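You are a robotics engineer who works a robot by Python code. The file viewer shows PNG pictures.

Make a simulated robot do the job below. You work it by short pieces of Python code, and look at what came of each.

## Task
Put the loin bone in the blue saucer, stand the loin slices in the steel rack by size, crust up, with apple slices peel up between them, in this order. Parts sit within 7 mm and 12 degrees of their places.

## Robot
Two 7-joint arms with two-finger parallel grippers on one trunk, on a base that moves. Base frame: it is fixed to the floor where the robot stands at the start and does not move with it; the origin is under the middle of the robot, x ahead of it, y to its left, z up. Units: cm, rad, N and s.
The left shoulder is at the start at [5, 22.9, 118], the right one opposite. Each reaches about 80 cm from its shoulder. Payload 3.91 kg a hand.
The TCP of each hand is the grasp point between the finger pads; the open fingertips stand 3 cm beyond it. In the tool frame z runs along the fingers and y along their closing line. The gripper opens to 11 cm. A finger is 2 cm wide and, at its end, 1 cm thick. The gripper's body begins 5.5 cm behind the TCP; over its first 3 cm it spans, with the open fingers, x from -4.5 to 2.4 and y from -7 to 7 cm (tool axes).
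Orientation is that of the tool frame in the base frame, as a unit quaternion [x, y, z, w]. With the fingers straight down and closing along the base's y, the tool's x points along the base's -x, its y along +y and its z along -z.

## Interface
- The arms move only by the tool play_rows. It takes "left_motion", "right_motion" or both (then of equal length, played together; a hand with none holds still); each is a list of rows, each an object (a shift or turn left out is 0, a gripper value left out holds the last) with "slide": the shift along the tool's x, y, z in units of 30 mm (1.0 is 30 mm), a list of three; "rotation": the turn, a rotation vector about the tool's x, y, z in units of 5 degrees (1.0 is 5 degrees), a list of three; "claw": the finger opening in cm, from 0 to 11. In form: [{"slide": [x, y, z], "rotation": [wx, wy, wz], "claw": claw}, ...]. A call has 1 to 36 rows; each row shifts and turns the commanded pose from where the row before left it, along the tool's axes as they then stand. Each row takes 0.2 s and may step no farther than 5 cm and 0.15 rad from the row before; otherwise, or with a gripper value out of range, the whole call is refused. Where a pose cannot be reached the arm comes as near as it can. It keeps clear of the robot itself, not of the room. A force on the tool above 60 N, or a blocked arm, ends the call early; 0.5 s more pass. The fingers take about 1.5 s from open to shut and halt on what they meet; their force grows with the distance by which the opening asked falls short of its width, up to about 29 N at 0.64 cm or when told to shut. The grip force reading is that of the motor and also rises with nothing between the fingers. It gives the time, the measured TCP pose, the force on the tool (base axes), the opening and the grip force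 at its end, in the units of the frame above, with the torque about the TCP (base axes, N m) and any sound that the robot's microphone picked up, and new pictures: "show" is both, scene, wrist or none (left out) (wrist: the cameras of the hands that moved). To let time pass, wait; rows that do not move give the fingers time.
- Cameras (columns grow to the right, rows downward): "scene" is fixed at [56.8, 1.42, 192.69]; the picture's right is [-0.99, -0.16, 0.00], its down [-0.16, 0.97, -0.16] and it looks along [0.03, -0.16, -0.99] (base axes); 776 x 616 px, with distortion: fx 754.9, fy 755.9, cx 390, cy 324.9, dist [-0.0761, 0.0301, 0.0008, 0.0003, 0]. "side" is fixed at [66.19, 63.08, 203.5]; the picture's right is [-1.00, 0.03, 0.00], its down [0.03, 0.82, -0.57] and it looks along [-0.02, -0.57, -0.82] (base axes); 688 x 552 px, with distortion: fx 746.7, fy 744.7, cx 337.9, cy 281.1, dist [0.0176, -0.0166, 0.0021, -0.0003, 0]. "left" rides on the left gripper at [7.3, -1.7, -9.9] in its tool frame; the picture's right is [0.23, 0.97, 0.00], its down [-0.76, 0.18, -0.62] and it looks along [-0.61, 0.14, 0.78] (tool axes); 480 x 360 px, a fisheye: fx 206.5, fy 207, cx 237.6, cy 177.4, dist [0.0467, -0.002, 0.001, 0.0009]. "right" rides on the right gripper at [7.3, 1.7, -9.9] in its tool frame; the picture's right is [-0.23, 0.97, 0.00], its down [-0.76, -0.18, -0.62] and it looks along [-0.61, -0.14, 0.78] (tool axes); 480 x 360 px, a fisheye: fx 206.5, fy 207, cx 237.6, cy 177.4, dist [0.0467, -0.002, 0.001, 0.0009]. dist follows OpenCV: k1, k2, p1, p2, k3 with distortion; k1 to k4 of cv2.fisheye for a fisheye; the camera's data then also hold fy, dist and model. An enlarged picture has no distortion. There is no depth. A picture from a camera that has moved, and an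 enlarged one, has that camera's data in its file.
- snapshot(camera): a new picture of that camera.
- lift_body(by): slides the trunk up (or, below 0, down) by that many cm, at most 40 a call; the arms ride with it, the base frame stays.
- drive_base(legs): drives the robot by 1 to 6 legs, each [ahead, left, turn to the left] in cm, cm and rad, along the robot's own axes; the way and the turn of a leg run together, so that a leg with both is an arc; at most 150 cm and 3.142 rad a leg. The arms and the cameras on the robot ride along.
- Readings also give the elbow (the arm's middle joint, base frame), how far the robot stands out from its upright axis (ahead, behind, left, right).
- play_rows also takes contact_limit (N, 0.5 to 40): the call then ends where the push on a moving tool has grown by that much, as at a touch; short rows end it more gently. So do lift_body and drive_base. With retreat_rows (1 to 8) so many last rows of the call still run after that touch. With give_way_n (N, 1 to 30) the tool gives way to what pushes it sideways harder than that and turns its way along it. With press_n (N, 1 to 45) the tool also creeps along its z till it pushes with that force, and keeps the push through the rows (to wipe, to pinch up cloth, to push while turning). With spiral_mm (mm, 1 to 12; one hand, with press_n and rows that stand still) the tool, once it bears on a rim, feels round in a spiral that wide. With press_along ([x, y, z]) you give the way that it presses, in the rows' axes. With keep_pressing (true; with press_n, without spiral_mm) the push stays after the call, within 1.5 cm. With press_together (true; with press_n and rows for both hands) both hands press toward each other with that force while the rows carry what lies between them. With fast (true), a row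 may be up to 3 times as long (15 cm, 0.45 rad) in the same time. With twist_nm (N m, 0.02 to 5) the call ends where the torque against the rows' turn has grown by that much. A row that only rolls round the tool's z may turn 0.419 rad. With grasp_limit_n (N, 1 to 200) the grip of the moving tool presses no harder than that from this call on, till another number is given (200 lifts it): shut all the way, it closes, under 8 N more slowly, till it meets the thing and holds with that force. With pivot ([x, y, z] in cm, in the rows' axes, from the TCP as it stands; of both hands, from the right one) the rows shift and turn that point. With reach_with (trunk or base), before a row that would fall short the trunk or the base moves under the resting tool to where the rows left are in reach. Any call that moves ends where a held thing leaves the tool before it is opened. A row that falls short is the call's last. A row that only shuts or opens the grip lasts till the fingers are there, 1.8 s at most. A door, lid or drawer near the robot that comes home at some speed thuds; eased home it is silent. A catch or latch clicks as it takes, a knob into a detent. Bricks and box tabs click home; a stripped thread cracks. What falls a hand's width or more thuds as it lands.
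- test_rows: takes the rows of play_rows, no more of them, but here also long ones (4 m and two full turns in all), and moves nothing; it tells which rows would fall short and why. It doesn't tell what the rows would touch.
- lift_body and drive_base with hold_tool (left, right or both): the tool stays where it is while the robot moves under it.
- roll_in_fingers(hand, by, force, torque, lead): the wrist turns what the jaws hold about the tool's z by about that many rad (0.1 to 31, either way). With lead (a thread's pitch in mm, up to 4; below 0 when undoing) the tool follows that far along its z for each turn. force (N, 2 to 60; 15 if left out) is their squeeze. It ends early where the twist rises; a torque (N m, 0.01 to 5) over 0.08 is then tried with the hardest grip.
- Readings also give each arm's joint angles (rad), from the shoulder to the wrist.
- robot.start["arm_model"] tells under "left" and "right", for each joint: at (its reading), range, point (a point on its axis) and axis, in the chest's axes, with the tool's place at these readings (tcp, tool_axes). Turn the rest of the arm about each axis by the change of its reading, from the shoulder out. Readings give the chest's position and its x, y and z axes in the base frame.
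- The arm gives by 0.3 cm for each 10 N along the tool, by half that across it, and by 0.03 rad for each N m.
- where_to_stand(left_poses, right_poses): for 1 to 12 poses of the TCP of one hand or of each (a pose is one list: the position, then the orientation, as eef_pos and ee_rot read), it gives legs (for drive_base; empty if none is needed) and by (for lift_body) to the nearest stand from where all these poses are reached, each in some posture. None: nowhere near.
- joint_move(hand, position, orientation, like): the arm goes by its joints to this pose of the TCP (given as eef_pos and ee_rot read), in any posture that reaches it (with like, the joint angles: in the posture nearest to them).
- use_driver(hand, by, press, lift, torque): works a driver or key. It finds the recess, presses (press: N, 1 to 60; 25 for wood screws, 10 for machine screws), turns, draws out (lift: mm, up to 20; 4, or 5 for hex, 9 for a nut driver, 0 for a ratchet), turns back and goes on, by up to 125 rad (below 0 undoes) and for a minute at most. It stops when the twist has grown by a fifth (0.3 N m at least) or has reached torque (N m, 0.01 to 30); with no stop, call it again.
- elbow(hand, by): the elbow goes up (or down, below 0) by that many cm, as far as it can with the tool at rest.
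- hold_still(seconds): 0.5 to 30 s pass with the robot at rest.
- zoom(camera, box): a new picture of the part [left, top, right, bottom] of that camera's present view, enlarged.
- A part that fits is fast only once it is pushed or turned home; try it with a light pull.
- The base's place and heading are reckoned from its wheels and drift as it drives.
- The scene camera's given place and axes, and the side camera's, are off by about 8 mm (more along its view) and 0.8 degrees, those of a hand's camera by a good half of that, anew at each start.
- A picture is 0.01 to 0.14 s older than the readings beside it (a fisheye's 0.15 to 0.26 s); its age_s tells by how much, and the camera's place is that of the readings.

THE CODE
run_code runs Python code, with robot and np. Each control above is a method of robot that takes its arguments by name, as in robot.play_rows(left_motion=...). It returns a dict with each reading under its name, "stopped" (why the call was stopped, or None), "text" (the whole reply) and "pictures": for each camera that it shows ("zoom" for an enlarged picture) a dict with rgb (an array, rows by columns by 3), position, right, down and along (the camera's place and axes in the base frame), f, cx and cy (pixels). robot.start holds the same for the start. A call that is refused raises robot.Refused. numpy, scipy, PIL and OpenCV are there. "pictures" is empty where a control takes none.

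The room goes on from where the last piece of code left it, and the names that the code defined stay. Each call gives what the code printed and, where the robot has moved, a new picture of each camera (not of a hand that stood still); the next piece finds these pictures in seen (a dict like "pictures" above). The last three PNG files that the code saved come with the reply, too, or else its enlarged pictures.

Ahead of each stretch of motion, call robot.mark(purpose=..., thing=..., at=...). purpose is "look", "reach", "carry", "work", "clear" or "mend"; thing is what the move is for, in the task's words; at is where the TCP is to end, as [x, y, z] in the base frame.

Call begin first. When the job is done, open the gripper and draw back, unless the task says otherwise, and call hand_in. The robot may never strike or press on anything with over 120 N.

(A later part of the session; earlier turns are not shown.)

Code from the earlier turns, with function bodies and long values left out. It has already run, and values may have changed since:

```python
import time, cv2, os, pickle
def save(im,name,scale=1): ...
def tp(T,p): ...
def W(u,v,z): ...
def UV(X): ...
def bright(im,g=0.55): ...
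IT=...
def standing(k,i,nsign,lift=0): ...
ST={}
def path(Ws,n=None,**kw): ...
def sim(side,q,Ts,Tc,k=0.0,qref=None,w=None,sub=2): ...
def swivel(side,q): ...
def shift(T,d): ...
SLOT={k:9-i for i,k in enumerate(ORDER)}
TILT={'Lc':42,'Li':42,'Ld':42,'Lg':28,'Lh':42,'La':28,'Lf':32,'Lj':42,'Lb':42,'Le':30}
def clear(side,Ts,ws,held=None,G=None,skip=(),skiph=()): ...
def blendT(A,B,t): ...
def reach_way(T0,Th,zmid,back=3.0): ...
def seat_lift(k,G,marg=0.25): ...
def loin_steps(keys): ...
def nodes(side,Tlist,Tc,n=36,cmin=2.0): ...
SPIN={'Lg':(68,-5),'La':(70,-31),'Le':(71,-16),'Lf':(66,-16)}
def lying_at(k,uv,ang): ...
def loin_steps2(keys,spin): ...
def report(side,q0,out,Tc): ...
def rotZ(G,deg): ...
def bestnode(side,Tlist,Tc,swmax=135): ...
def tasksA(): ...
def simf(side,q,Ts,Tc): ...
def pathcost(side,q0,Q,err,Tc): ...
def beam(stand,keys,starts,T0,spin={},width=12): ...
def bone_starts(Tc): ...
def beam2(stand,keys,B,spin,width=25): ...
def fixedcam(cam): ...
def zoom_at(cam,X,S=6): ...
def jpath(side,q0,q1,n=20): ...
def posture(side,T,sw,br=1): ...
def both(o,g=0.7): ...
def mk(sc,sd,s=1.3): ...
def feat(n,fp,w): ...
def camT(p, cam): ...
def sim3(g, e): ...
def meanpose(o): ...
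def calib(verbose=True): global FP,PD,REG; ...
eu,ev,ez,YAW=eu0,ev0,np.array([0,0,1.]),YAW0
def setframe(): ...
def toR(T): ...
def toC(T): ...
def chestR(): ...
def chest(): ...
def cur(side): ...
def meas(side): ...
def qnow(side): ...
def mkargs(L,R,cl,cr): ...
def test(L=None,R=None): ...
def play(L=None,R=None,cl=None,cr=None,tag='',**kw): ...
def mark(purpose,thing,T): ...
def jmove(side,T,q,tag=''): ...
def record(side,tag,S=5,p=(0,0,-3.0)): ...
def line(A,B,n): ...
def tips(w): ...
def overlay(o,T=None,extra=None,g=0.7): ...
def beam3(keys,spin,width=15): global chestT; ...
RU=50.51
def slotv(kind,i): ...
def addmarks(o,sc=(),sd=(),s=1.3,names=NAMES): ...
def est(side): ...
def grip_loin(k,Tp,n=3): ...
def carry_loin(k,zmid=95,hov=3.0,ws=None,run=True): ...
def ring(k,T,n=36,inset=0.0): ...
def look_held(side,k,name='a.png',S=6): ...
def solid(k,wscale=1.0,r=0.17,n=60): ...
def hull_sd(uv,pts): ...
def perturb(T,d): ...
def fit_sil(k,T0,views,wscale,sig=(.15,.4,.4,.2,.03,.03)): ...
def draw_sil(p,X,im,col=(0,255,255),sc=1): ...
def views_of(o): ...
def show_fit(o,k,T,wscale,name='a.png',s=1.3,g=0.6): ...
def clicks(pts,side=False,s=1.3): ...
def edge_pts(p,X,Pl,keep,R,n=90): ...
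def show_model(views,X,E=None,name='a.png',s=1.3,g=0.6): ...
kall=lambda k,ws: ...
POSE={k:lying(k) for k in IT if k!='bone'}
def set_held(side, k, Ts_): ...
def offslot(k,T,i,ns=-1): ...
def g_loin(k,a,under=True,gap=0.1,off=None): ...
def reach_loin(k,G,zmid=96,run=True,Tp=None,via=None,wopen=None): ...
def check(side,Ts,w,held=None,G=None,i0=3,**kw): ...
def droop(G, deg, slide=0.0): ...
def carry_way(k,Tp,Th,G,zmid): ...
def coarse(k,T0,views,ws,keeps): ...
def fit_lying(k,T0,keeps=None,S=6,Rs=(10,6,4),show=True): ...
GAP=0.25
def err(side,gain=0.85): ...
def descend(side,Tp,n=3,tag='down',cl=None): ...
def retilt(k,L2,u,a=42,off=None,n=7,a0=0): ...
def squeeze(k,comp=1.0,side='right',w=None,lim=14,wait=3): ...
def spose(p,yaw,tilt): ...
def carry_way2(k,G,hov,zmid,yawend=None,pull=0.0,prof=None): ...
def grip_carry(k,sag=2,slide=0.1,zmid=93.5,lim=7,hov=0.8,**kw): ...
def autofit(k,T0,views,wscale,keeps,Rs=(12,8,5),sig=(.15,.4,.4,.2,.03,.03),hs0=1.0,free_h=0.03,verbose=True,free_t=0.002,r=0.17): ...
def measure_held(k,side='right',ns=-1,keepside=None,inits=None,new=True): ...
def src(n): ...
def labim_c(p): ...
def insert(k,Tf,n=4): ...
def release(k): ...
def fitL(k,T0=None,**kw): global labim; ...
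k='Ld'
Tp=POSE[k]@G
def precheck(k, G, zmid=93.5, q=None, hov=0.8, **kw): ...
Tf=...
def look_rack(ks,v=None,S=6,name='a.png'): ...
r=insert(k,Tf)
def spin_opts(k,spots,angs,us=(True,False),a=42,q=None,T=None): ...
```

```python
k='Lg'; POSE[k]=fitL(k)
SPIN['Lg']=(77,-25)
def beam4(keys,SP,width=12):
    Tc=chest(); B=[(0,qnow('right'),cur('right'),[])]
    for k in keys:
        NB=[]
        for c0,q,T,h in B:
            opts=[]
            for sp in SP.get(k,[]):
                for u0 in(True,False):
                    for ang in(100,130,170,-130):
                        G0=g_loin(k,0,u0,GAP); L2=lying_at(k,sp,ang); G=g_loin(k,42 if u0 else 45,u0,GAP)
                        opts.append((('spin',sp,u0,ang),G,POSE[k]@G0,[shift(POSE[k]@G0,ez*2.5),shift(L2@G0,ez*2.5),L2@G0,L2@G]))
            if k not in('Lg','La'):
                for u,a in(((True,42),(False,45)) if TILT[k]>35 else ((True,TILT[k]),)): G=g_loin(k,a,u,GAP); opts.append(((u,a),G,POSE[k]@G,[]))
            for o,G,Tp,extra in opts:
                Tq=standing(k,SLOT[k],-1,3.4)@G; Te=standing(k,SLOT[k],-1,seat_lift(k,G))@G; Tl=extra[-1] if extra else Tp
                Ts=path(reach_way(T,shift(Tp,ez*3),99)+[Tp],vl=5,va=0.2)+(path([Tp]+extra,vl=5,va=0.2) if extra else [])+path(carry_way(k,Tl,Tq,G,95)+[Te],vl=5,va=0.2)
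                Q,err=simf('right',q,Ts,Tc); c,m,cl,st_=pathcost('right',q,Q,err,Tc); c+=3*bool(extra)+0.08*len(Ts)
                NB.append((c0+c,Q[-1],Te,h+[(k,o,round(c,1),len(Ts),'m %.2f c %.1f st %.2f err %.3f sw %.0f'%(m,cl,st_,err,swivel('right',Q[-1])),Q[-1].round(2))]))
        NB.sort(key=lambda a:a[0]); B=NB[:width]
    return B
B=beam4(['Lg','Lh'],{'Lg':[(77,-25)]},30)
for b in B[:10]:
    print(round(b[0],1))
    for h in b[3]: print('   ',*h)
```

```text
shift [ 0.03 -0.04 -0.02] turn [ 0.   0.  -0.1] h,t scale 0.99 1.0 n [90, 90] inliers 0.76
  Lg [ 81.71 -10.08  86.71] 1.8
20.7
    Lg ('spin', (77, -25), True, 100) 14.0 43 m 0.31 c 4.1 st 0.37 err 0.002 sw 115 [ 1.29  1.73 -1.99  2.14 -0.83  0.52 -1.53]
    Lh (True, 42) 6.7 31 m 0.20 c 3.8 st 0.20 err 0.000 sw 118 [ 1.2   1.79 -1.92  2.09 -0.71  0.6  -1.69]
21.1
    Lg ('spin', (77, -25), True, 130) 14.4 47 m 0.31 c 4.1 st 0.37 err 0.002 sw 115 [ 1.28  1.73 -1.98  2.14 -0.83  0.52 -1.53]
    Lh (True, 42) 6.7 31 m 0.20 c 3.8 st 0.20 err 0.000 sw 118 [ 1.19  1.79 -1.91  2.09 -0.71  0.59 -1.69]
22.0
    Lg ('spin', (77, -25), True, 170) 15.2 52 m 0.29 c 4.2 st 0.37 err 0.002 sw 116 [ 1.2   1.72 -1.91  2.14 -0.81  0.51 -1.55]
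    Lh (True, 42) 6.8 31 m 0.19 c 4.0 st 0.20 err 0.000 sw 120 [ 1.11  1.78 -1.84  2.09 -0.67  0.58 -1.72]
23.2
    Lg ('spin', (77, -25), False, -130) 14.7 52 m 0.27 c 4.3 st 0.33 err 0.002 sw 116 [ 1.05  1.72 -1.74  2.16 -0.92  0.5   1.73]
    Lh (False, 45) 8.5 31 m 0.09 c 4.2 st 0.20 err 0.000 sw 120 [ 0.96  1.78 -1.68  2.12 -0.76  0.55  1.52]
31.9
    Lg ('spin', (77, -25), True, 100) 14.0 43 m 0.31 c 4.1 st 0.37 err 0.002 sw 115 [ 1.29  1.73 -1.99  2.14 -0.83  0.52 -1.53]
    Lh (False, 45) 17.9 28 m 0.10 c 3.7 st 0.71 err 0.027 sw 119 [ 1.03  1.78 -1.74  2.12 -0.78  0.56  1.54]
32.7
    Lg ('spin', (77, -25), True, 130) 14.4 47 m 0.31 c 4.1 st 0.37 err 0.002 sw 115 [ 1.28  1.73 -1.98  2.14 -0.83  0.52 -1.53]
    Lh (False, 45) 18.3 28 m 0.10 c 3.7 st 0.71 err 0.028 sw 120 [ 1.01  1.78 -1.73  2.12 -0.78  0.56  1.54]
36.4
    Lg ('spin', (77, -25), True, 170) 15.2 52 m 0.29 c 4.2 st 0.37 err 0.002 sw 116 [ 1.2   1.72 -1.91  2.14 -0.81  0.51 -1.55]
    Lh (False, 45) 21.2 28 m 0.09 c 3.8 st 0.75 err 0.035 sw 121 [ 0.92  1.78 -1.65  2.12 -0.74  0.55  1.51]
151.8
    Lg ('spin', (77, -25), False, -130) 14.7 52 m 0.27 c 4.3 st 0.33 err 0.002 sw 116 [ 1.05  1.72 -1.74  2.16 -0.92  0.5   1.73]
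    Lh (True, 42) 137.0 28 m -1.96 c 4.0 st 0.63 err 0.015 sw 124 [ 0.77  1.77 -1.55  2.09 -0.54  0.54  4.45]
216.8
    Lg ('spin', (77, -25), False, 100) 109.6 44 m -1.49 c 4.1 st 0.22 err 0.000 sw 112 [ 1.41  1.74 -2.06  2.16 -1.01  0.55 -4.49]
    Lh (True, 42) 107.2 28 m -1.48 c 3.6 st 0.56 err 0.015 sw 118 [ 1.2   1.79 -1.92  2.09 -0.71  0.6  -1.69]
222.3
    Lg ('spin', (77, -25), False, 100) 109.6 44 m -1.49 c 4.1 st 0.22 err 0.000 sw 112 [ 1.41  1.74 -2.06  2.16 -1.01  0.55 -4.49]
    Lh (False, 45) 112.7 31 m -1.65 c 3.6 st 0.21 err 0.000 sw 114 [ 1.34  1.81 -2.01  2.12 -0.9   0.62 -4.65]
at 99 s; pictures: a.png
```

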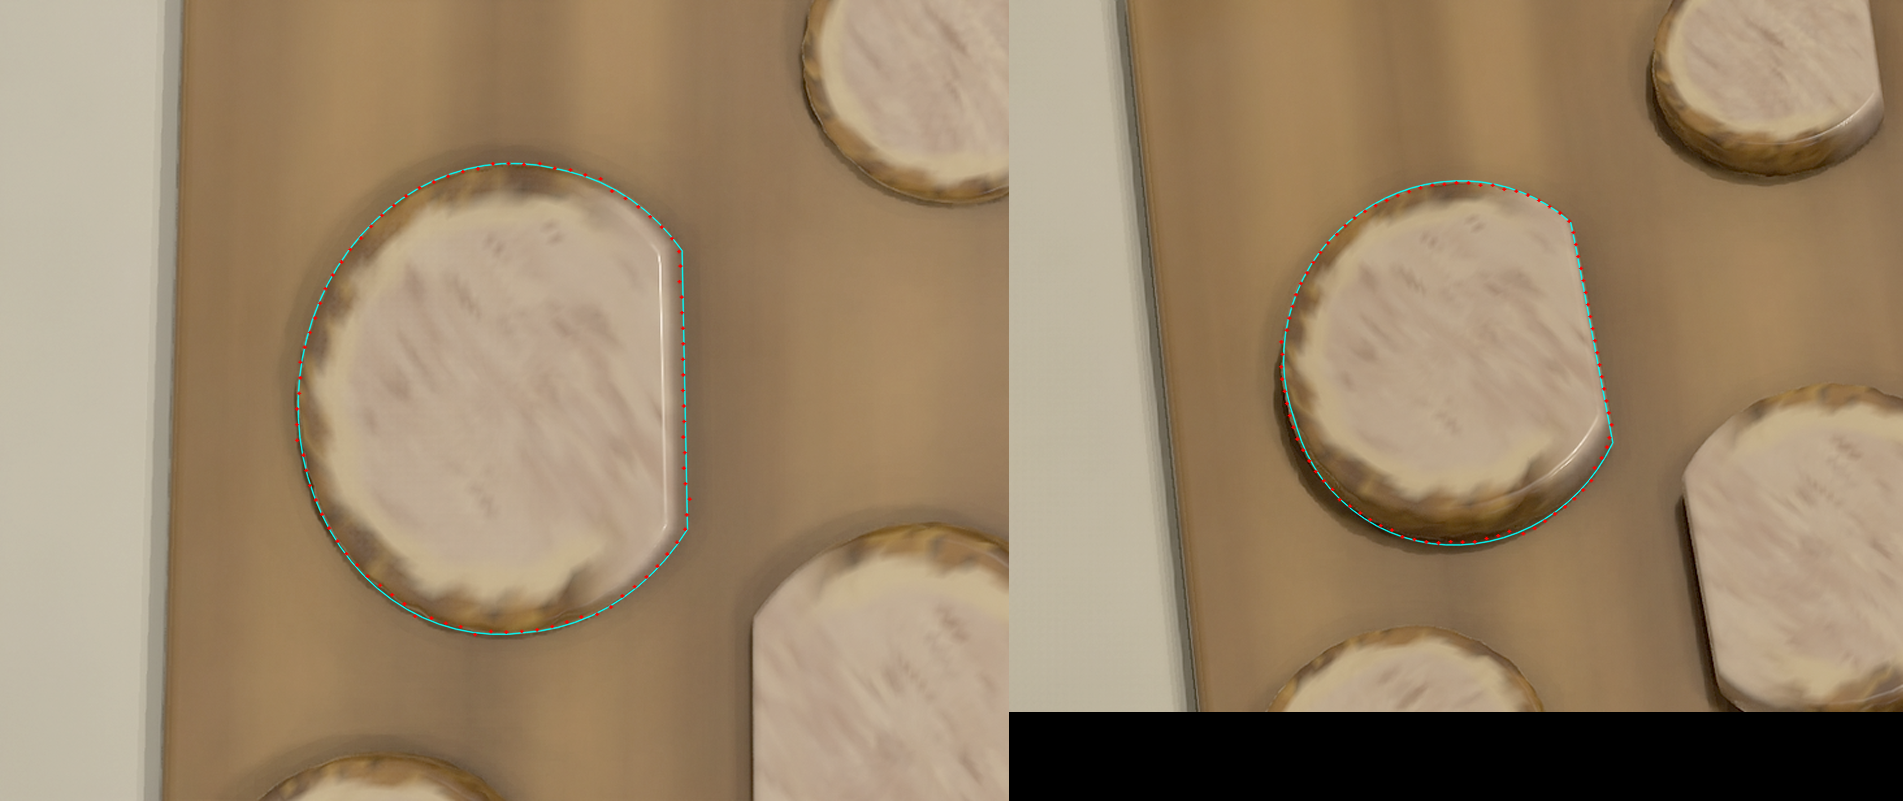

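```python
def spin_rows(k,G0,L2,lift=0.5,turn=None):
    S0=POSE[k]; y0=np.degrees(np.arctan2(S0[:3,0]@ev,S0[:3,0]@eu)); y1=np.degrees(np.arctan2(L2[:3,0]@ev,L2[:3,0]@eu)); dy=turn if turn is not None else (y1-y0+180)%360-180
    n=int(np.ceil(max(abs(np.radians(dy))/0.125,np.linalg.norm(L2[:3,3]-S0[:3,3])/2.5)))+1; s=np.arange(1,n+1)/n; s=0.4*s*s*(3-2*s)+0.6*s; s=np.r_[s]
    Ts=[shift(S0,ez*lift*0.7)@G0]
    for t in s:
        p=S0[:3,3]*(1-t)+L2[:3,3]*t+ez*lift*min(1,(1-t)*6+0.1); Ts.append(spose(p,y0+dy*t,0)@G0)
    return Ts
k='Lg'; G0=g_loin(k,0,True,GAP); Tp=POSE[k]@G0; L2=lying_at(k,(81.5,-10.8),120); G=g_loin(k,42,True,GAP)
reach_loin(k,G0,zmid=96,run=False,Tp=shift(Tp,ez*0.8),wopen=9.5)
print(clear('right',[Tp],9.5,skip=('board',)))
sp=spin_rows(k,G0,L2); rt=retilt(k,L2,True)
print(len(sp),clear('right',sp,7.4,k,G0,skip=('board',),skiph=('board',)))
P_=POSE[k]; POSE[k]=L2
print(clear('right',rt+[L2@G],9.7,skip=('board',)))
T0=cur('right'); q1=sim('right',qnow('right'),path([T0,shift(T0,ez*4),shift(Tp,ez*3),Tp])+sp+rt,chest()); print(q1[-1][0].round(2),max(a[1][0] for a in q1))
precheck(k,G,q=q1[-1][0]); POSE[k]=P_
```

```text
n 21 step [2.32 0.12] err 0.0 lim j4 0.31 room 4.5 dq 0.25 sw 95 [ 1.37  0.72 -1.59  0.76 -1.56  1.35  0.41]
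   [('Lg', 0.5, 19), ('Ld', 0.75, 4), ('Lj', 0.75, 20), ('room', 2.38, 20)] every row is in reach
[((0.5, 0), 'Lg'), ((0.75, 0), 'Lj'), ((1.58, 0), 'room'), ((3.64, 0), 'Lh')]
19 [((1.38, 18), 'held/room'), ((1.42, 9), 'Lh'), ((1.63, 18), 'room'), ((1.75, 0), 'Lj')]
[((0.6, 2), 'Lg'), ((0.64, 7), 'room'), ((0.95, 3), 'Le'), ((2.7, 7), 'Lh')]
[ 1.46  0.62 -1.97  1.09 -2.12  1.44 -1.02] 2.1316282072803006e-14
  pick q [ 1.46  0.62 -1.97  1.09 -2.12  1.44 -1.02] n 18 err 0.00 lim j4 0.35 room 4.3 dq 0.17 end [ 1.09  1.76 -1.76  2.16 -0.72  0.55 -1.59] [((0.8, 14), 'held/rack'), ((1.13, 4), 'held/Le'), ((1.8, 14), 'held/Ld'), ((1.97, 0), 'Le')]
at 99 s; pictures: scene, side
```

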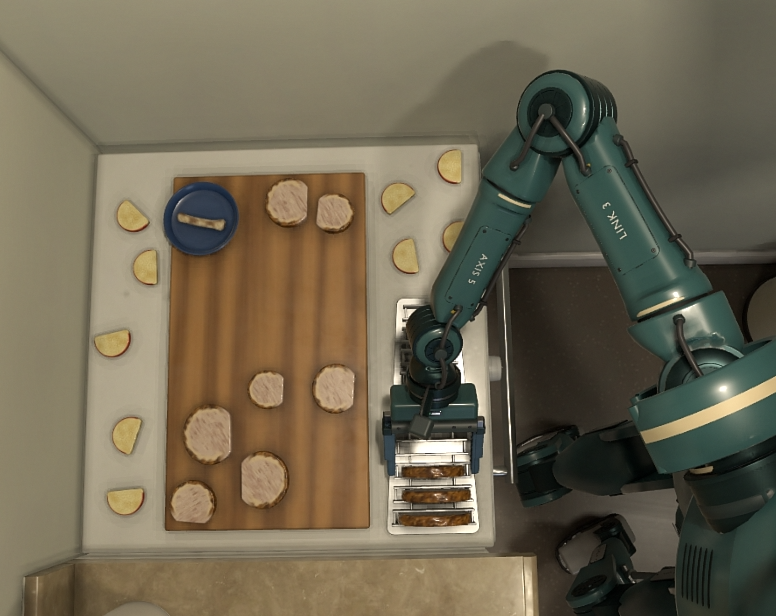

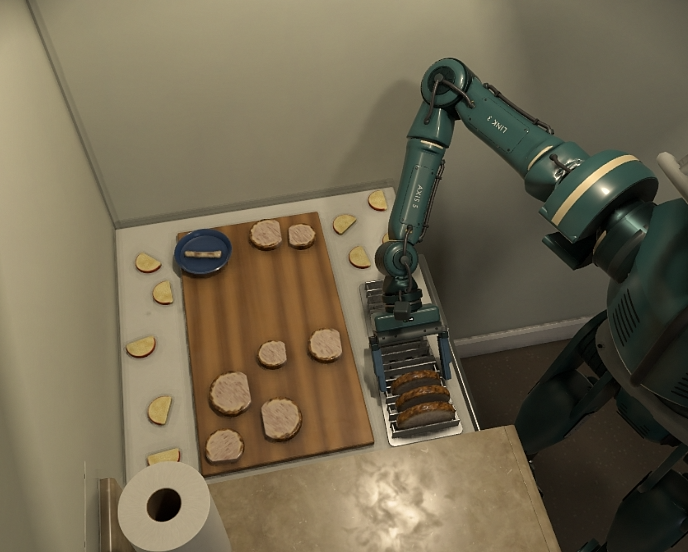

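```python
def reach_loin(k,G,zmid=97,run=True,Tp=None,via=None,wopen=None,back=2.8,up=2.4,thing='loin slice'):
    Tp=shift(POSE[k]@G,ez*0.8) if Tp is None else Tp; T0=cur('right'); A=shift(T0,-T0[:3,2]*back+ez*up); Th=shift(Tp,ez*2.6); Ws=[T0,(A,0.7)]
    for t,f in((0.3,0.3),(0.85,0.85)):
        M=blendT(A,Th,t) if via is None else (blendT(A,via,t*2) if t<0.5 else blendT(via,Th,t*2-1)); M[:3,3]=A[:3,3]*(1-f)+Th[:3,3]*f; M[2,3]=max(M[2,3],zmid if t<0.5 else M[2,3]+1.5); Ws.append(M)
        if via is not None and t<0.5: V_=via.copy(); V_[:3,3]=(A[:3,3]+Th[:3,3])*0.5; V_[2,3]=max(V_[2,3],zmid); Ws.append(V_)
    Ts=path(Ws+[Th,(Tp,0.5)]); w=wopen or min(11,IT[k]['w']+1.3); w0=ST['right_width']
    ok=check('right',Ts,[w0]*3+[max(w,w0)]*3+[w]*(len(Ts)-6),skip=('board',))
    if ok and run:
        mark('reach',thing,shift(Tp,-ez*0.8)); r=play(R=Ts,cr=[None]*3+[w],tag=k+' reach'); return not r['stopped']
L2=lying_at(k,(83,-13),115)
sp=spin_rows(k,G0,L2); rt=retilt(k,L2,True)
print(len(sp),clear('right',sp,7.4,k,G0,skip=('board',),skiph=('board',)))
P_=POSE[k]; POSE[k]=L2
print(clear('right',rt+[L2@G],9.7,skip=('board',)))
T0=cur('right'); q1=sim('right',qnow('right'),path([T0,shift(T0,ez*4),shift(Tp,ez*3),Tp])+sp+rt,chest()); print(q1[-1][0].round(2),max(a[1][0] for a in q1))
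precheck(k,G,q=q1[-1][0]); POSE[k]=P_
if reach_loin(k,G0,wopen=9.5):
    o=record('right','Lg hover',6,p=(0,0,1.0)); save(cv2.resize(overlay(o,extra=tp(POSE[k],solid(k)[::7])),None,fx=1.3,fy=1.3,interpolation=cv2.INTER_CUBIC),'a.png')
```

```text
18 [((1.38, 17), 'held/room'), ((1.63, 17), 'room'), ((1.75, 0), 'Lj'), ((2.12, 0), 'held/Lh')]
[((0.6, 2), 'Lg'), ((1.29, 7), 'Le'), ((1.58, 7), 'room'), ((2.4, 7), 'Lh')]
[ 1.44  0.59 -1.98  0.94 -2.07  1.42 -1.06] 2.4868995751603507e-14
  pick q [ 1.44  0.59 -1.98  0.94 -2.07  1.42 -1.06] n 19 err 0.00 lim j4 0.35 room 4.3 dq 0.16 end [ 1.09  1.76 -1.76  2.16 -0.72  0.55 -1.59] [((0.8, 15), 'held/rack'), ((1.0, 4), 'held/Le'), ((1.8, 15), 'held/Ld'), ((2.04, 1), 'Le')]
  n 20 step [2.39 0.13] err 0.0 lim j4 0.30 room 4.2 dq 0.25 sw 94 [ 1.36  0.72 -1.57  0.76 -1.58  1.36  0.41]
   [('Lg', 0.5, 18), ('Lj', 0.75, 19), ('Ld', 1.79, 4), ('room', 2.38, 19)] every row is in reach
  Lg reach right at [81.9  -9.97 90.2 ] err [-0.01  0.1   0.12] [-0.05 -0.08  0.11] F [-0.5  0.5  0.6] w 9.68 gf 0.0 q [ 1.4   0.71 -1.69  0.75 -1.49  1.32  0.4 ] sw 100
    t 103.7 stopped None chest z 121.18 []
at 104 s; pictures: scene, right, side, a.png
```

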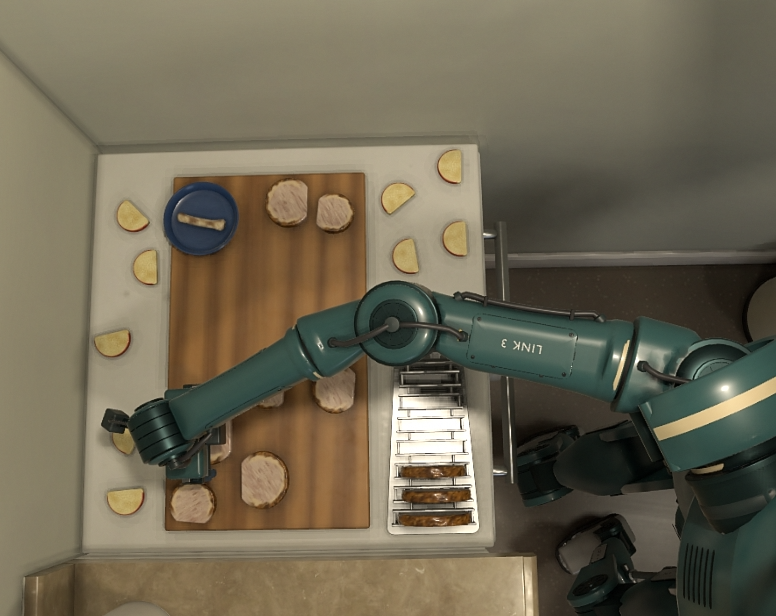

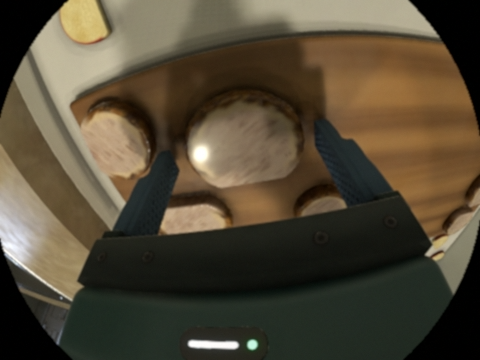

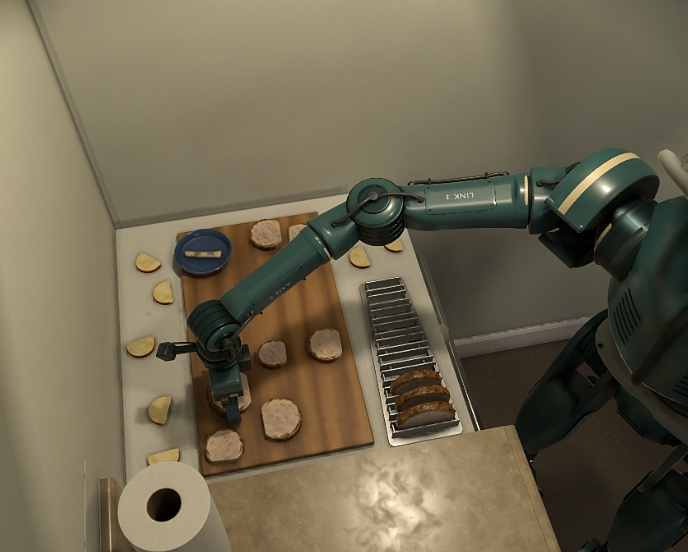

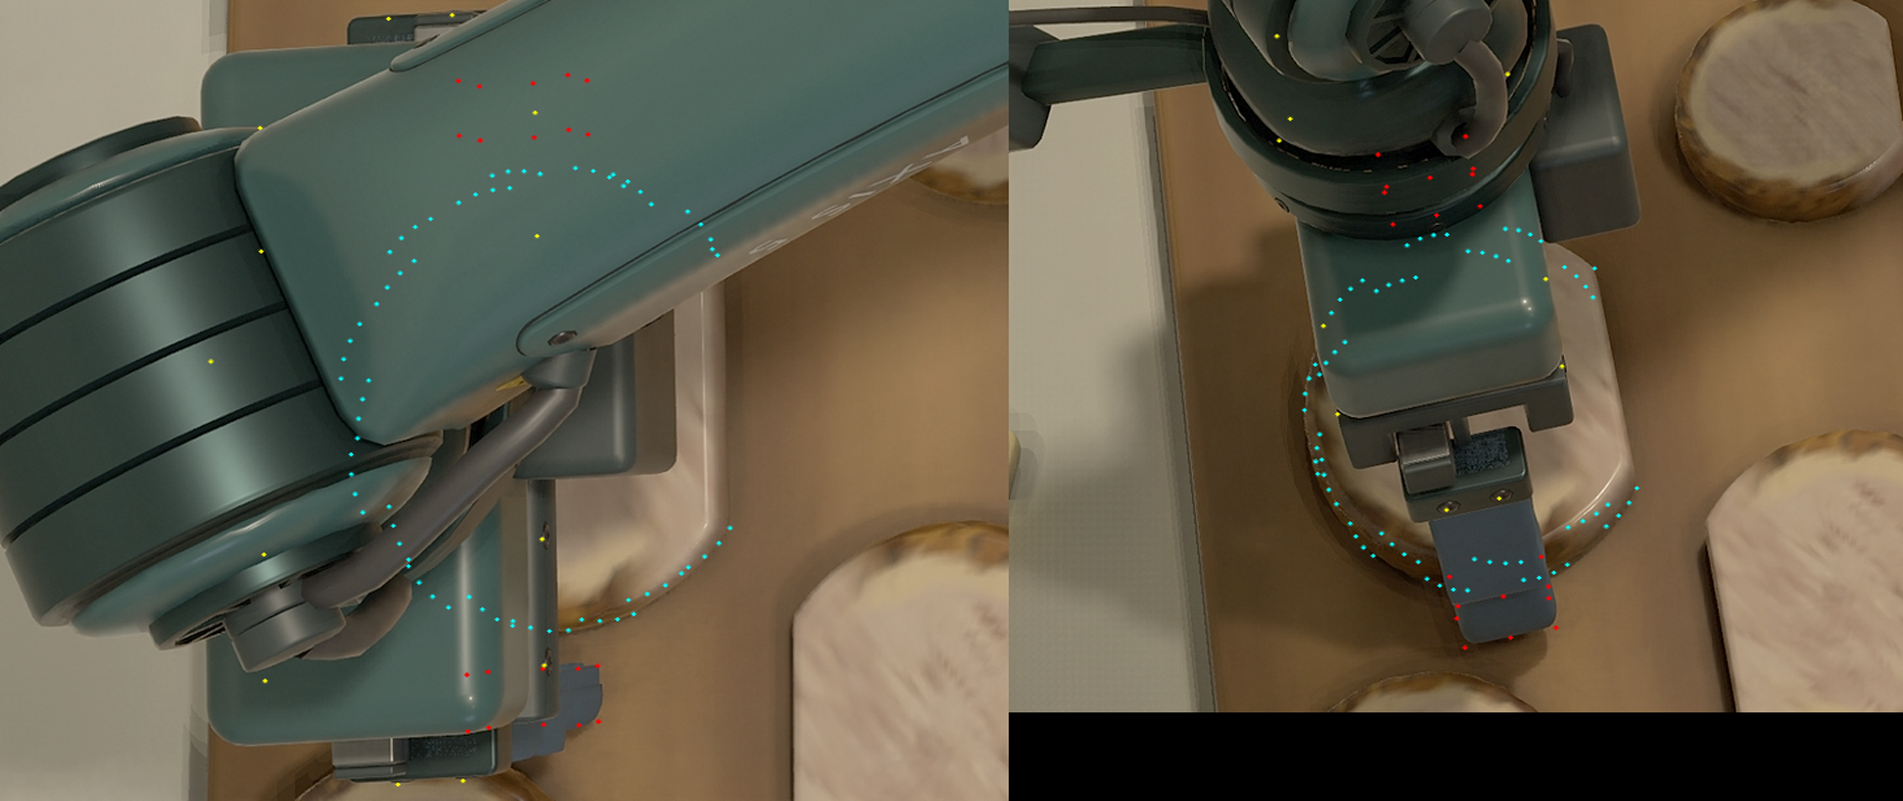

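```python
def fgrip(k,frac=0.92,lim=7,side='right'):
    kw={side[0].upper():[cur(side)],'c'+side[0]:0}
    play(**kw,tag=k+' grip',grasp_limit_n=lim)
    for i in range(3):
        if ST[side+'_width']<frac*IT[k]['w']: break
        play(**{side[0].upper():[cur(side)]*2},tag='wait')
    return ST[side+'_finger_force']>2.5 and 0.72<ST[side+'_width']/IT[k]['w']<0.97
def do_spin(k,G0,L2,u,a=42,turn=None,lift=0.5):
    Tp=POSE[k]@G0; r=descend('right',Tp)
    if r['stopped']: return False
    if not fgrip(k,0.955): return False
    e=cur('right')[:3,3]-Tp[:3,3]; sp=[shift(T,e) for T in spin_rows(k,G0,L2,lift,turn)]; sp[-1]=shift(sp[-1],ez*0.05)
    if not check('right',sp,IT[k]['w']*0.9,k,G0,i0=0,skip=('board',),skiph=('board',)): return False
    mark('carry','loin slice',sp[-1]); r=play(R=sp,tag=k+' turn')
    if r['stopped']: return False
    POSE[k]=L2; w=IT[k]['w']+1.3; G=g_loin(k,a,u,GAP); mark('reach','loin slice',L2@G)
    play(R=[cur('right')],cr=w,tag='open')
    rt=[shift(T,ez*0.15) for T in retilt(k,L2,u,a)]
    if not check('right',rt,w,i0=0,skip=('board',)): return False
    r=play(R=rt,tag='retilt'); return not r['stopped']
ok=do_spin(k,G0,L2,True); print(ok)
if ok: Lf_=fitL(k)
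```

```text
down right at [ 81.96 -10.07  89.18] err [ 0.04  0.08 -0.  ] [ 0.03 -0.01  0.07] F [ 0.4 -0.8  0.5] w 9.9 gf 0.1 q [ 1.38  0.7  -1.69  0.72 -1.48  1.3   0.39] sw 100
    t 105.3 stopped None chest z 121.18 []
  Lg grip right at [ 81.96 -10.07  89.19] err [0.04 0.08 0.01] [-0.03 -0.06  0.07] F [0.3 0.  0.4] w 8.21 gf 5.7 q [ 1.38  0.7  -1.69  0.72 -1.48  1.3   0.39] sw 100
    t 106.8 stopped None chest z 121.18 []
  wait right at [ 81.93 -10.06  89.18] err [ 0.02  0.09 -0.  ] [-0.01  0.02  0.13] F [-0.  -0.1  0.6] w 7.68 gf 5.9 q [ 1.38  0.7  -1.69  0.72 -1.48  1.3   0.39] sw 100
    t 107.7 stopped None chest z 121.18 []
  n 18 step [0.35 0.14] err 0.0 lim j4 0.59 room 12.6 dq 0.15 sw 99 [ 1.36  0.7  -1.65  0.63 -1.49  1.32 -1.68]
   [('held/room', 1.33, 17), ('room', 1.58, 17), ('Lj', 1.71, 0), ('Lh', 2.11, 5)] every row is in reach
  Lg turn right at [ 83.   -12.87  89.3 ] err [0.08 0.03 0.02] [-0.1   0.11 -0.1 ] F [-0.4  0.3 -0.1] w 7.18 gf 5.1 q [ 1.36  0.68 -1.63  0.59 -1.5   1.33 -1.7 ] sw 98
    t 111.8 stopped None chest z 121.18 []
  open right at [ 83.   -12.91  89.3 ] err [ 0.08 -0.    0.02] [-0.11  0.1  -0.04] F [0.4 0.2 0.5] w 9.84 gf 0.1 q [ 1.36  0.68 -1.63  0.59 -1.5   1.33 -1.7 ] sw 98
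    t 112.5 stopped None chest z 121.18 []
  n 7 step [0.4  0.12] err 0.0 lim j3 0.58 room 8.3 dq 0.11 sw 113 [ 1.44  0.59 -1.99  0.94 -2.06  1.42 -1.06]
   [('Lg', 0.65, 2), ('Le', 1.24, 0), ('room', 1.85, 0), ('Lh', 2.81, 6)] every row is in reach
  retilt right at [ 82.45 -11.71  89.61] err [ 0.    0.1  -0.02] [-0.08 -0.08  0.  ] F [ 0.5  0.7 -0.4] w 9.84 gf 0.1 q [ 1.43  0.58 -1.97  0.93 -2.07  1.42 -1.06] sw 112
    t 114.4 stopped None chest z 121.18 []
True
  shift [ 0.09 -0.15 -0.01] turn [-0.   0.   0.5] h,t scale 0.989 1.0 n [72, 73] inliers 0.74
  Lg [ 83.09 -13.15  86.72] 115.5
at 114 s; pictures: scene, right, side, a.png
```

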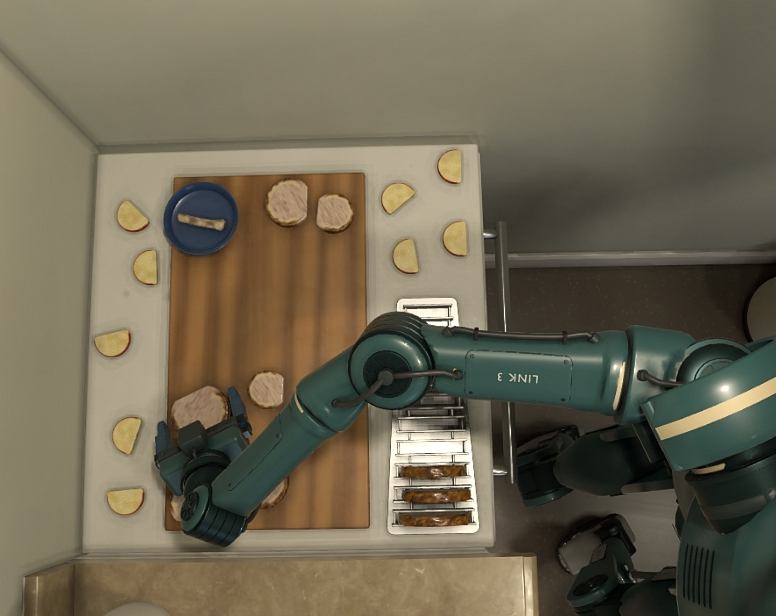

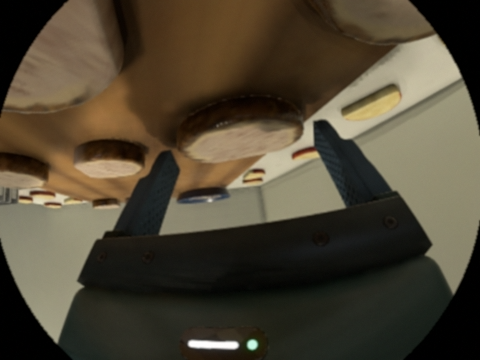

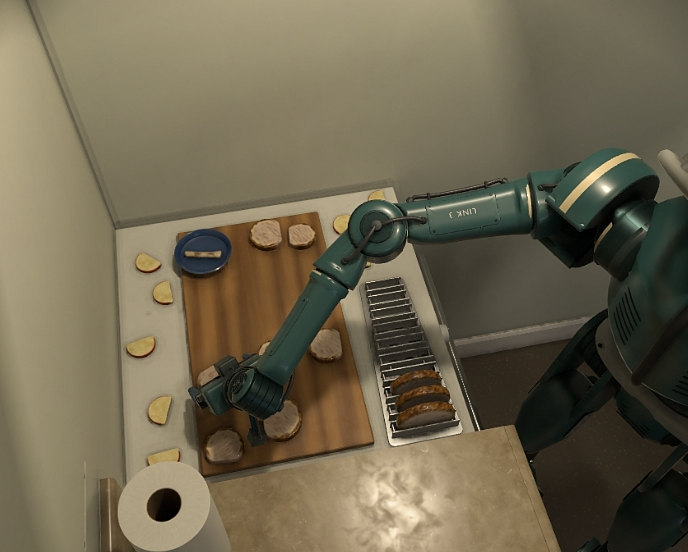

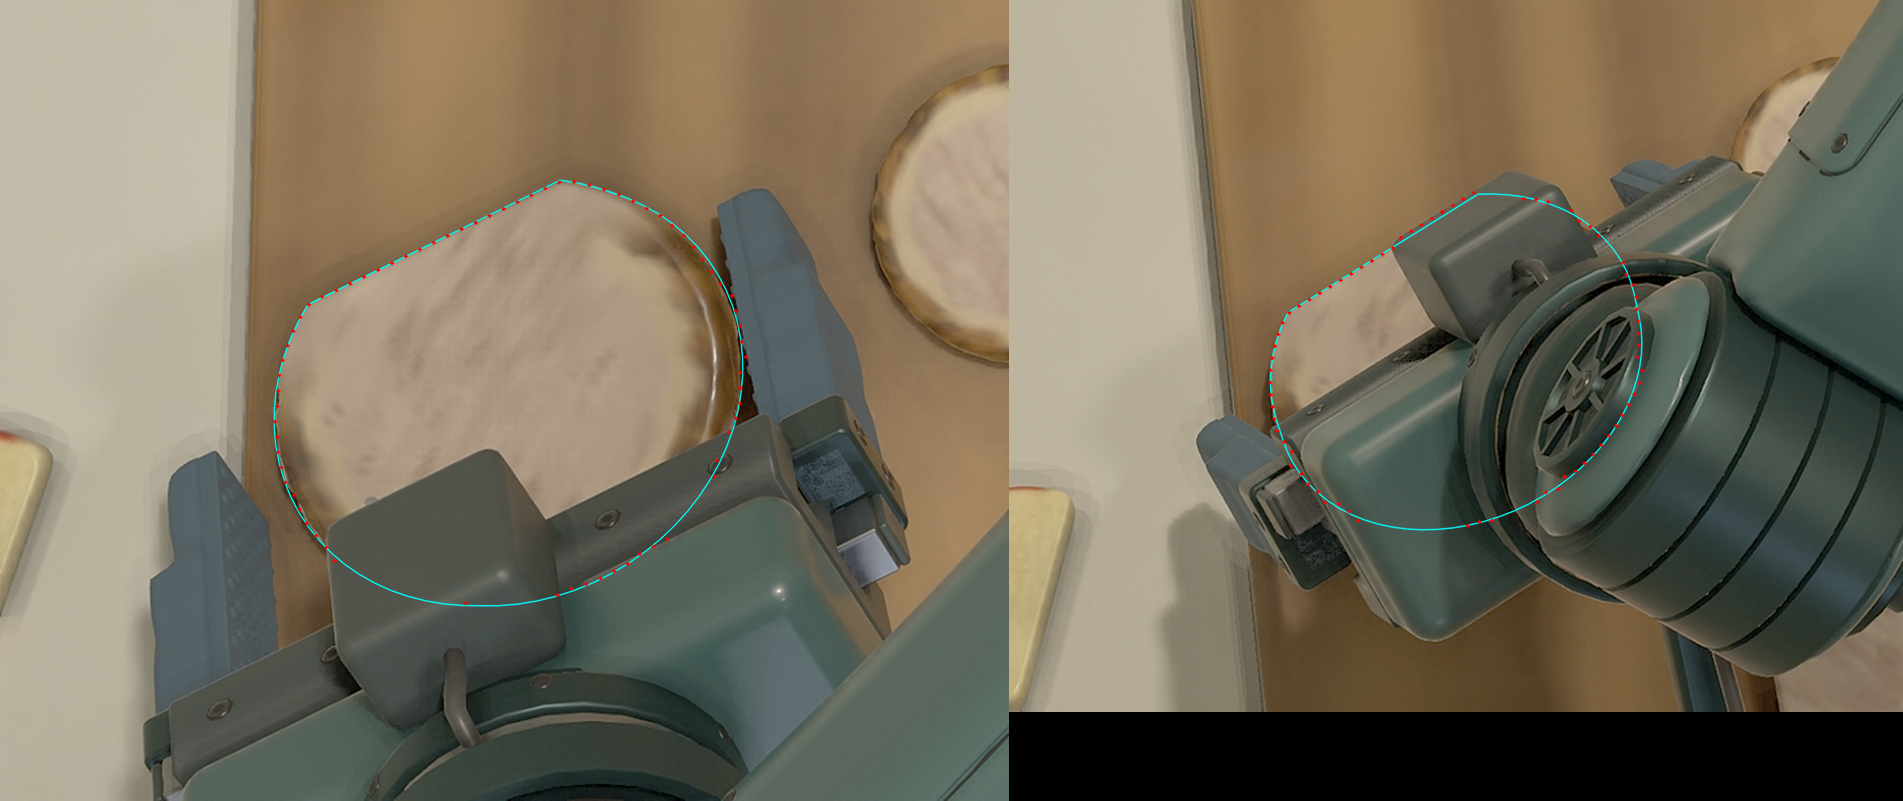

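```python
POSE[k]=Lf_; Tp=POSE[k]@G
def prof_(k,pull=0.0,up=0.6,zmid=93.5,hov=3.13):
    z=POSE[k][2,3]
    return [(0,0,8,z+1.2,0,0.8),(0.06+pull,0.05,36,z+1.6+up+IT[k]['d']*0.62,0,1),(0.3+pull,0.35,64,zmid-0.7,0.6,1),(0.78,0.78,84,zmid,1.4,1),(1,1,90,standing(k,SLOT[k],-1,hov)[2,3]+0.7,0.25,1)]
r=descend('right',Tp,2)
if not r['stopped']:
    ok=grip_carry(k,prof=prof_(k)); print(ok)
    if ok: Tf=measure_held(k)
```

```text
down right at [ 82.61 -11.95  89.27] err [0.08 0.1  0.08] [-0.06 -0.06  0.03] F [-0.3  0.2 -0.7] w 9.84 gf 0.1 q [ 1.42  0.58 -1.98  0.92 -2.08  1.4  -1.07] sw 113
    t 115.3 stopped None chest z 121.18 []
   centre in tool [0.74 0.   2.72] lowest 86.37
  n 19 step [3.54 0.13] err 0.0 lim j4 0.36 room 4.4 dq 0.16 sw 117 [ 1.07  1.76 -1.76  2.15 -0.71  0.54 -1.62]
   [('held/rack', 0.8, 18), ('held/Le', 1.44, 7), ('held/Ld', 1.8, 18), ('Ld', 2.19, 18)] every row is in reach
  Lg grip right at [ 82.6  -11.95  89.29] err [0.07 0.1  0.1 ] [-0.08 -0.05  0.01] F [ 0.8 -0.2  0.3] w 8.29 gf 3.7 q [ 1.42  0.58 -1.98  0.92 -2.08  1.4  -1.07] sw 113
    t 116.7 stopped None chest z 121.18 []
  wait right at [ 82.6  -11.94  89.3 ] err [0.07 0.11 0.11] [-0.09 -0.14 -0.07] F [-1.   0.3  1.5] w 7.76 gf 5.1 q [ 1.42  0.58 -1.98  0.92 -2.08  1.4  -1.07] sw 113
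    t 117.5 stopped None chest z 121.18 []
  wait right at [ 82.62 -11.93  89.34] err [0.09 0.12 0.15] [-0.02 -0.22 -0.02] F [-0.2  0.4 -0.2] w 7.47 gf 6.0 q [ 1.43  0.58 -1.98  0.92 -2.08  1.4  -1.07] sw 113
    t 118.2 stopped None chest z 121.17 []
  Lg carry right at [ 50.47 -10.35  92.56] err [-0.04 -0.08  0.05] [ 0.13 -0.01  0.23] F [ 0.1  0.5 -0.9] w 7.13 gf 5.5 q [ 1.07  1.76 -1.75  2.15 -0.7   0.55 -1.62] sw 116
    t 122.3 stopped None chest z 121.04 []
True
  inliers 133 of 147 hs 1.004
  centre off [-0.04 -0.23  3.26] tilt [ 1.5 -2.2  0.6] bottom off u,v [ 0.08 -0.15] above dividers 0.93
at 122 s; pictures: scene, right, side, a.png
```

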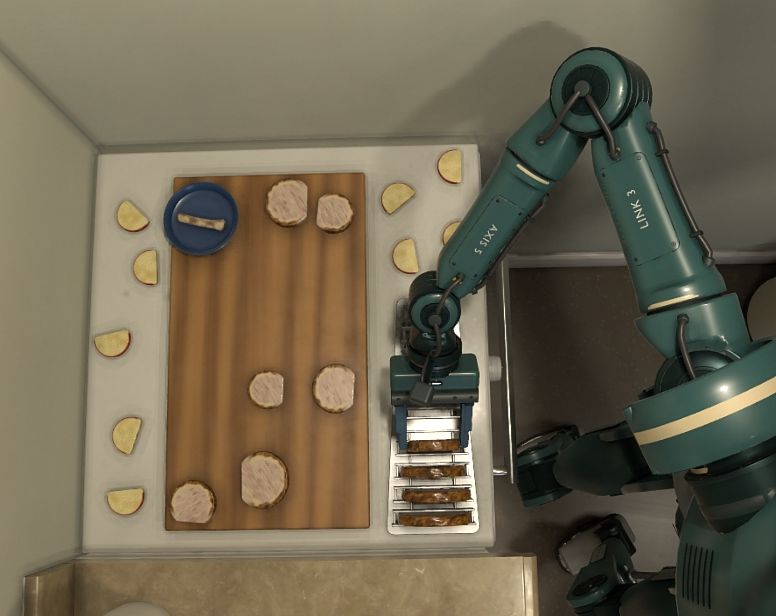

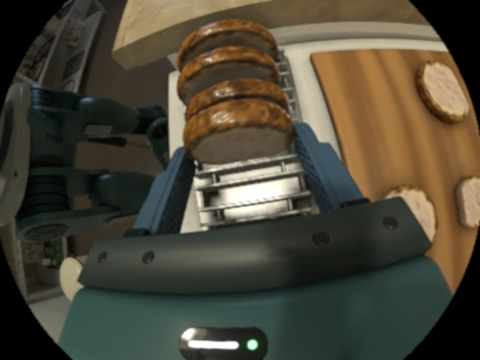

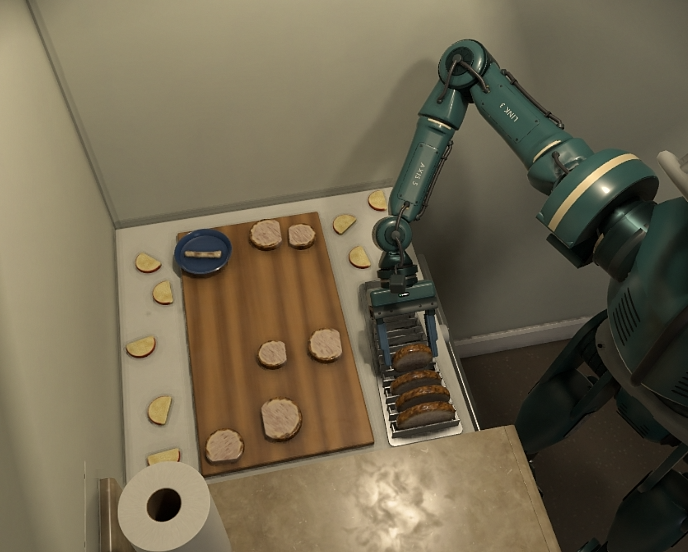

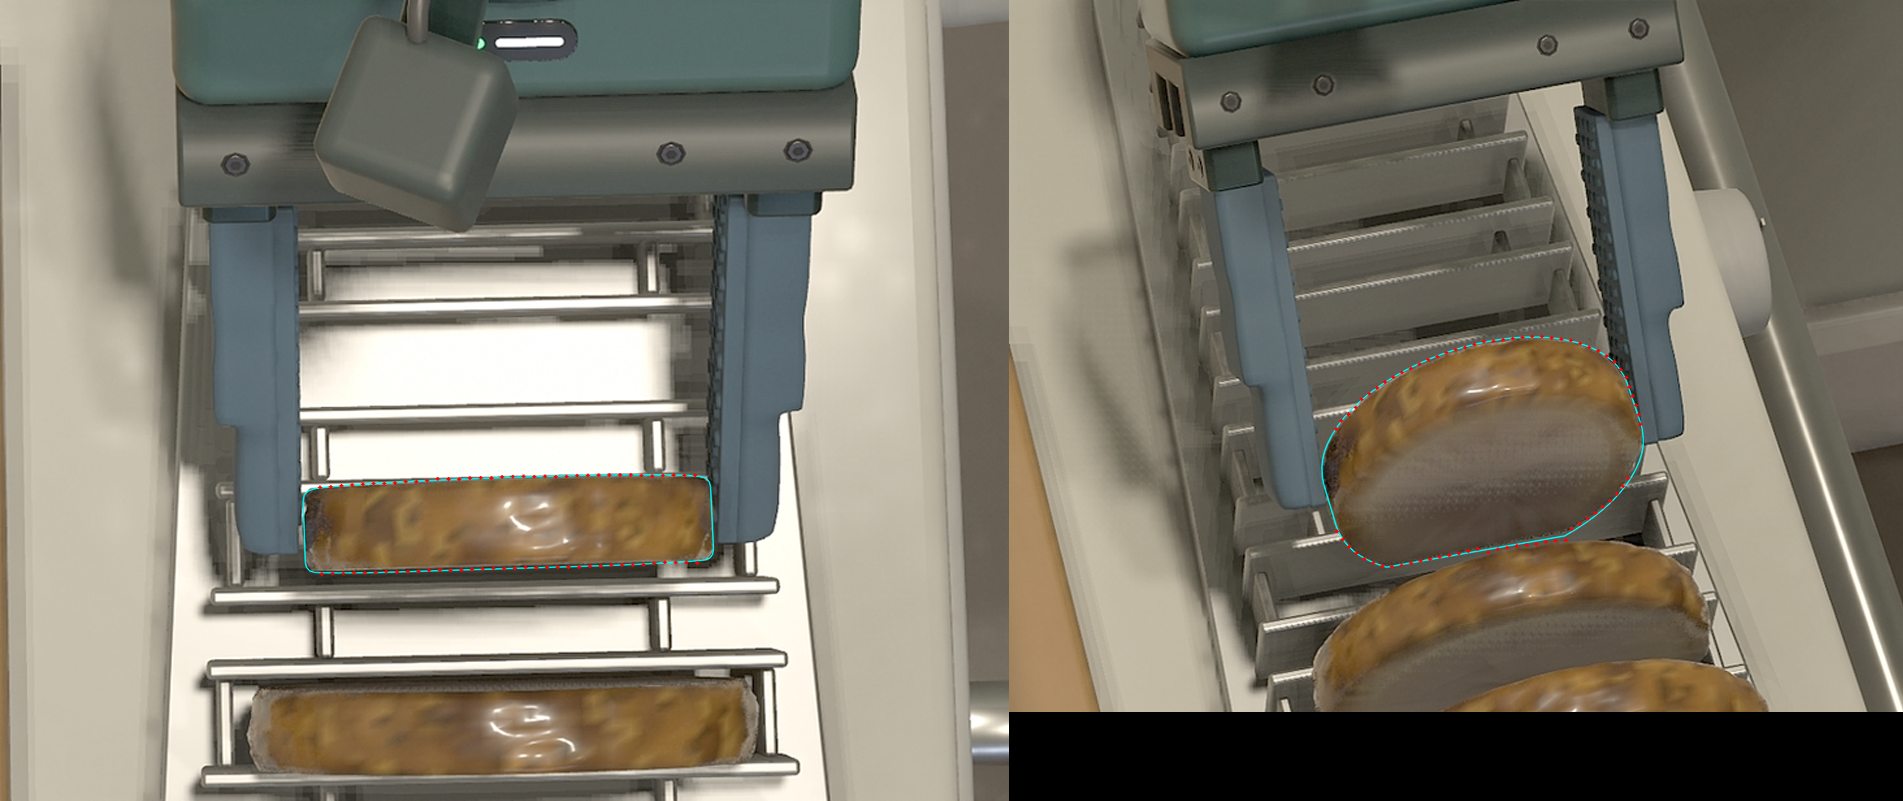

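```python
r=insert(k,Tf)
if r and not r['stopped']:
    release(k); look_rack(['Lg','Ld'],name='b.png')
    k='Lh'; POSE[k]=fitL(k); G=g_loin(k,42,True,GAP); Tp=POSE[k]@G
    reach_loin(k,G,run=False)
    for pull in(0,0.1): precheck(k,G,prof=prof_(k,pull))
```

```text
seat lift 1.23 rack clearance 0.28
  Lg insert right at [ 50.65 -10.09  90.56] err [ 0.08 -0.08  0.03] [0.17 0.13 0.2 ] F [ 0.   0.2 -0.3] w 7.13 gf 5.1 q [ 1.03  1.7  -1.76  2.11 -0.72  0.52 -1.58] sw 118
    t 123.7 stopped None chest z 121.04 []
  Lg open right at [ 50.61 -10.07  90.57] err [ 0.04 -0.06  0.03] [0.19 0.09 0.25] F [-0.1  0.2  0.7] w 9.8 gf 0.2 q [ 1.03  1.7  -1.76  2.12 -0.72  0.52 -1.58] sw 118
    t 124.4 stopped None chest z 121.04 []
  shift [ 0.1   0.01 -0.03] turn [ 0.   0.  -0.1] h,t scale 0.989 0.999 n [90, 90] inliers 0.86
  Lh [74.22 -3.66 86.7 ] -179.4
  n 24 step [1.91 0.12] err 0.0 lim j5 0.19 room 4.0 dq 0.14 sw 92 [ 1.1   1.04 -1.53  1.85 -2.67  1.15 -1.62]
   [('Lh', 0.65, 22), ('Lg', 1.73, 6), ('room', 2.38, 23), ('Li', 3.55, 23)] every row is in reach
  pick q [ 1.13  1.03 -1.59  1.84 -2.68  1.13 -1.58] n 22 err 0.00 lim j5 0.20 room 4.2 dq 0.19 end [ 0.9   1.82 -1.63  2.11 -0.54  0.6  -1.81] [((0.8, 18), 'held/rack'), ((1.75, 15), 'held/Lg'), ((2.17, 18), 'Lg'), ((2.43, 18), 'rack')]
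  pick q [ 1.13  1.03 -1.59  1.84 -2.68  1.13 -1.58] n 22 err 0.00 lim j5 0.20 room 4.1 dq 0.18 end [ 0.93  1.82 -1.66  2.11 -0.55  0.6  -1.8 ] [((0.8, 18), 'held/rack'), ((1.75, 15), 'held/Lg'), ((2.17, 18), 'Lg'), ((2.43, 18), 'rack')]
at 124 s; pictures: scene, right, side, b.png, a.png
```

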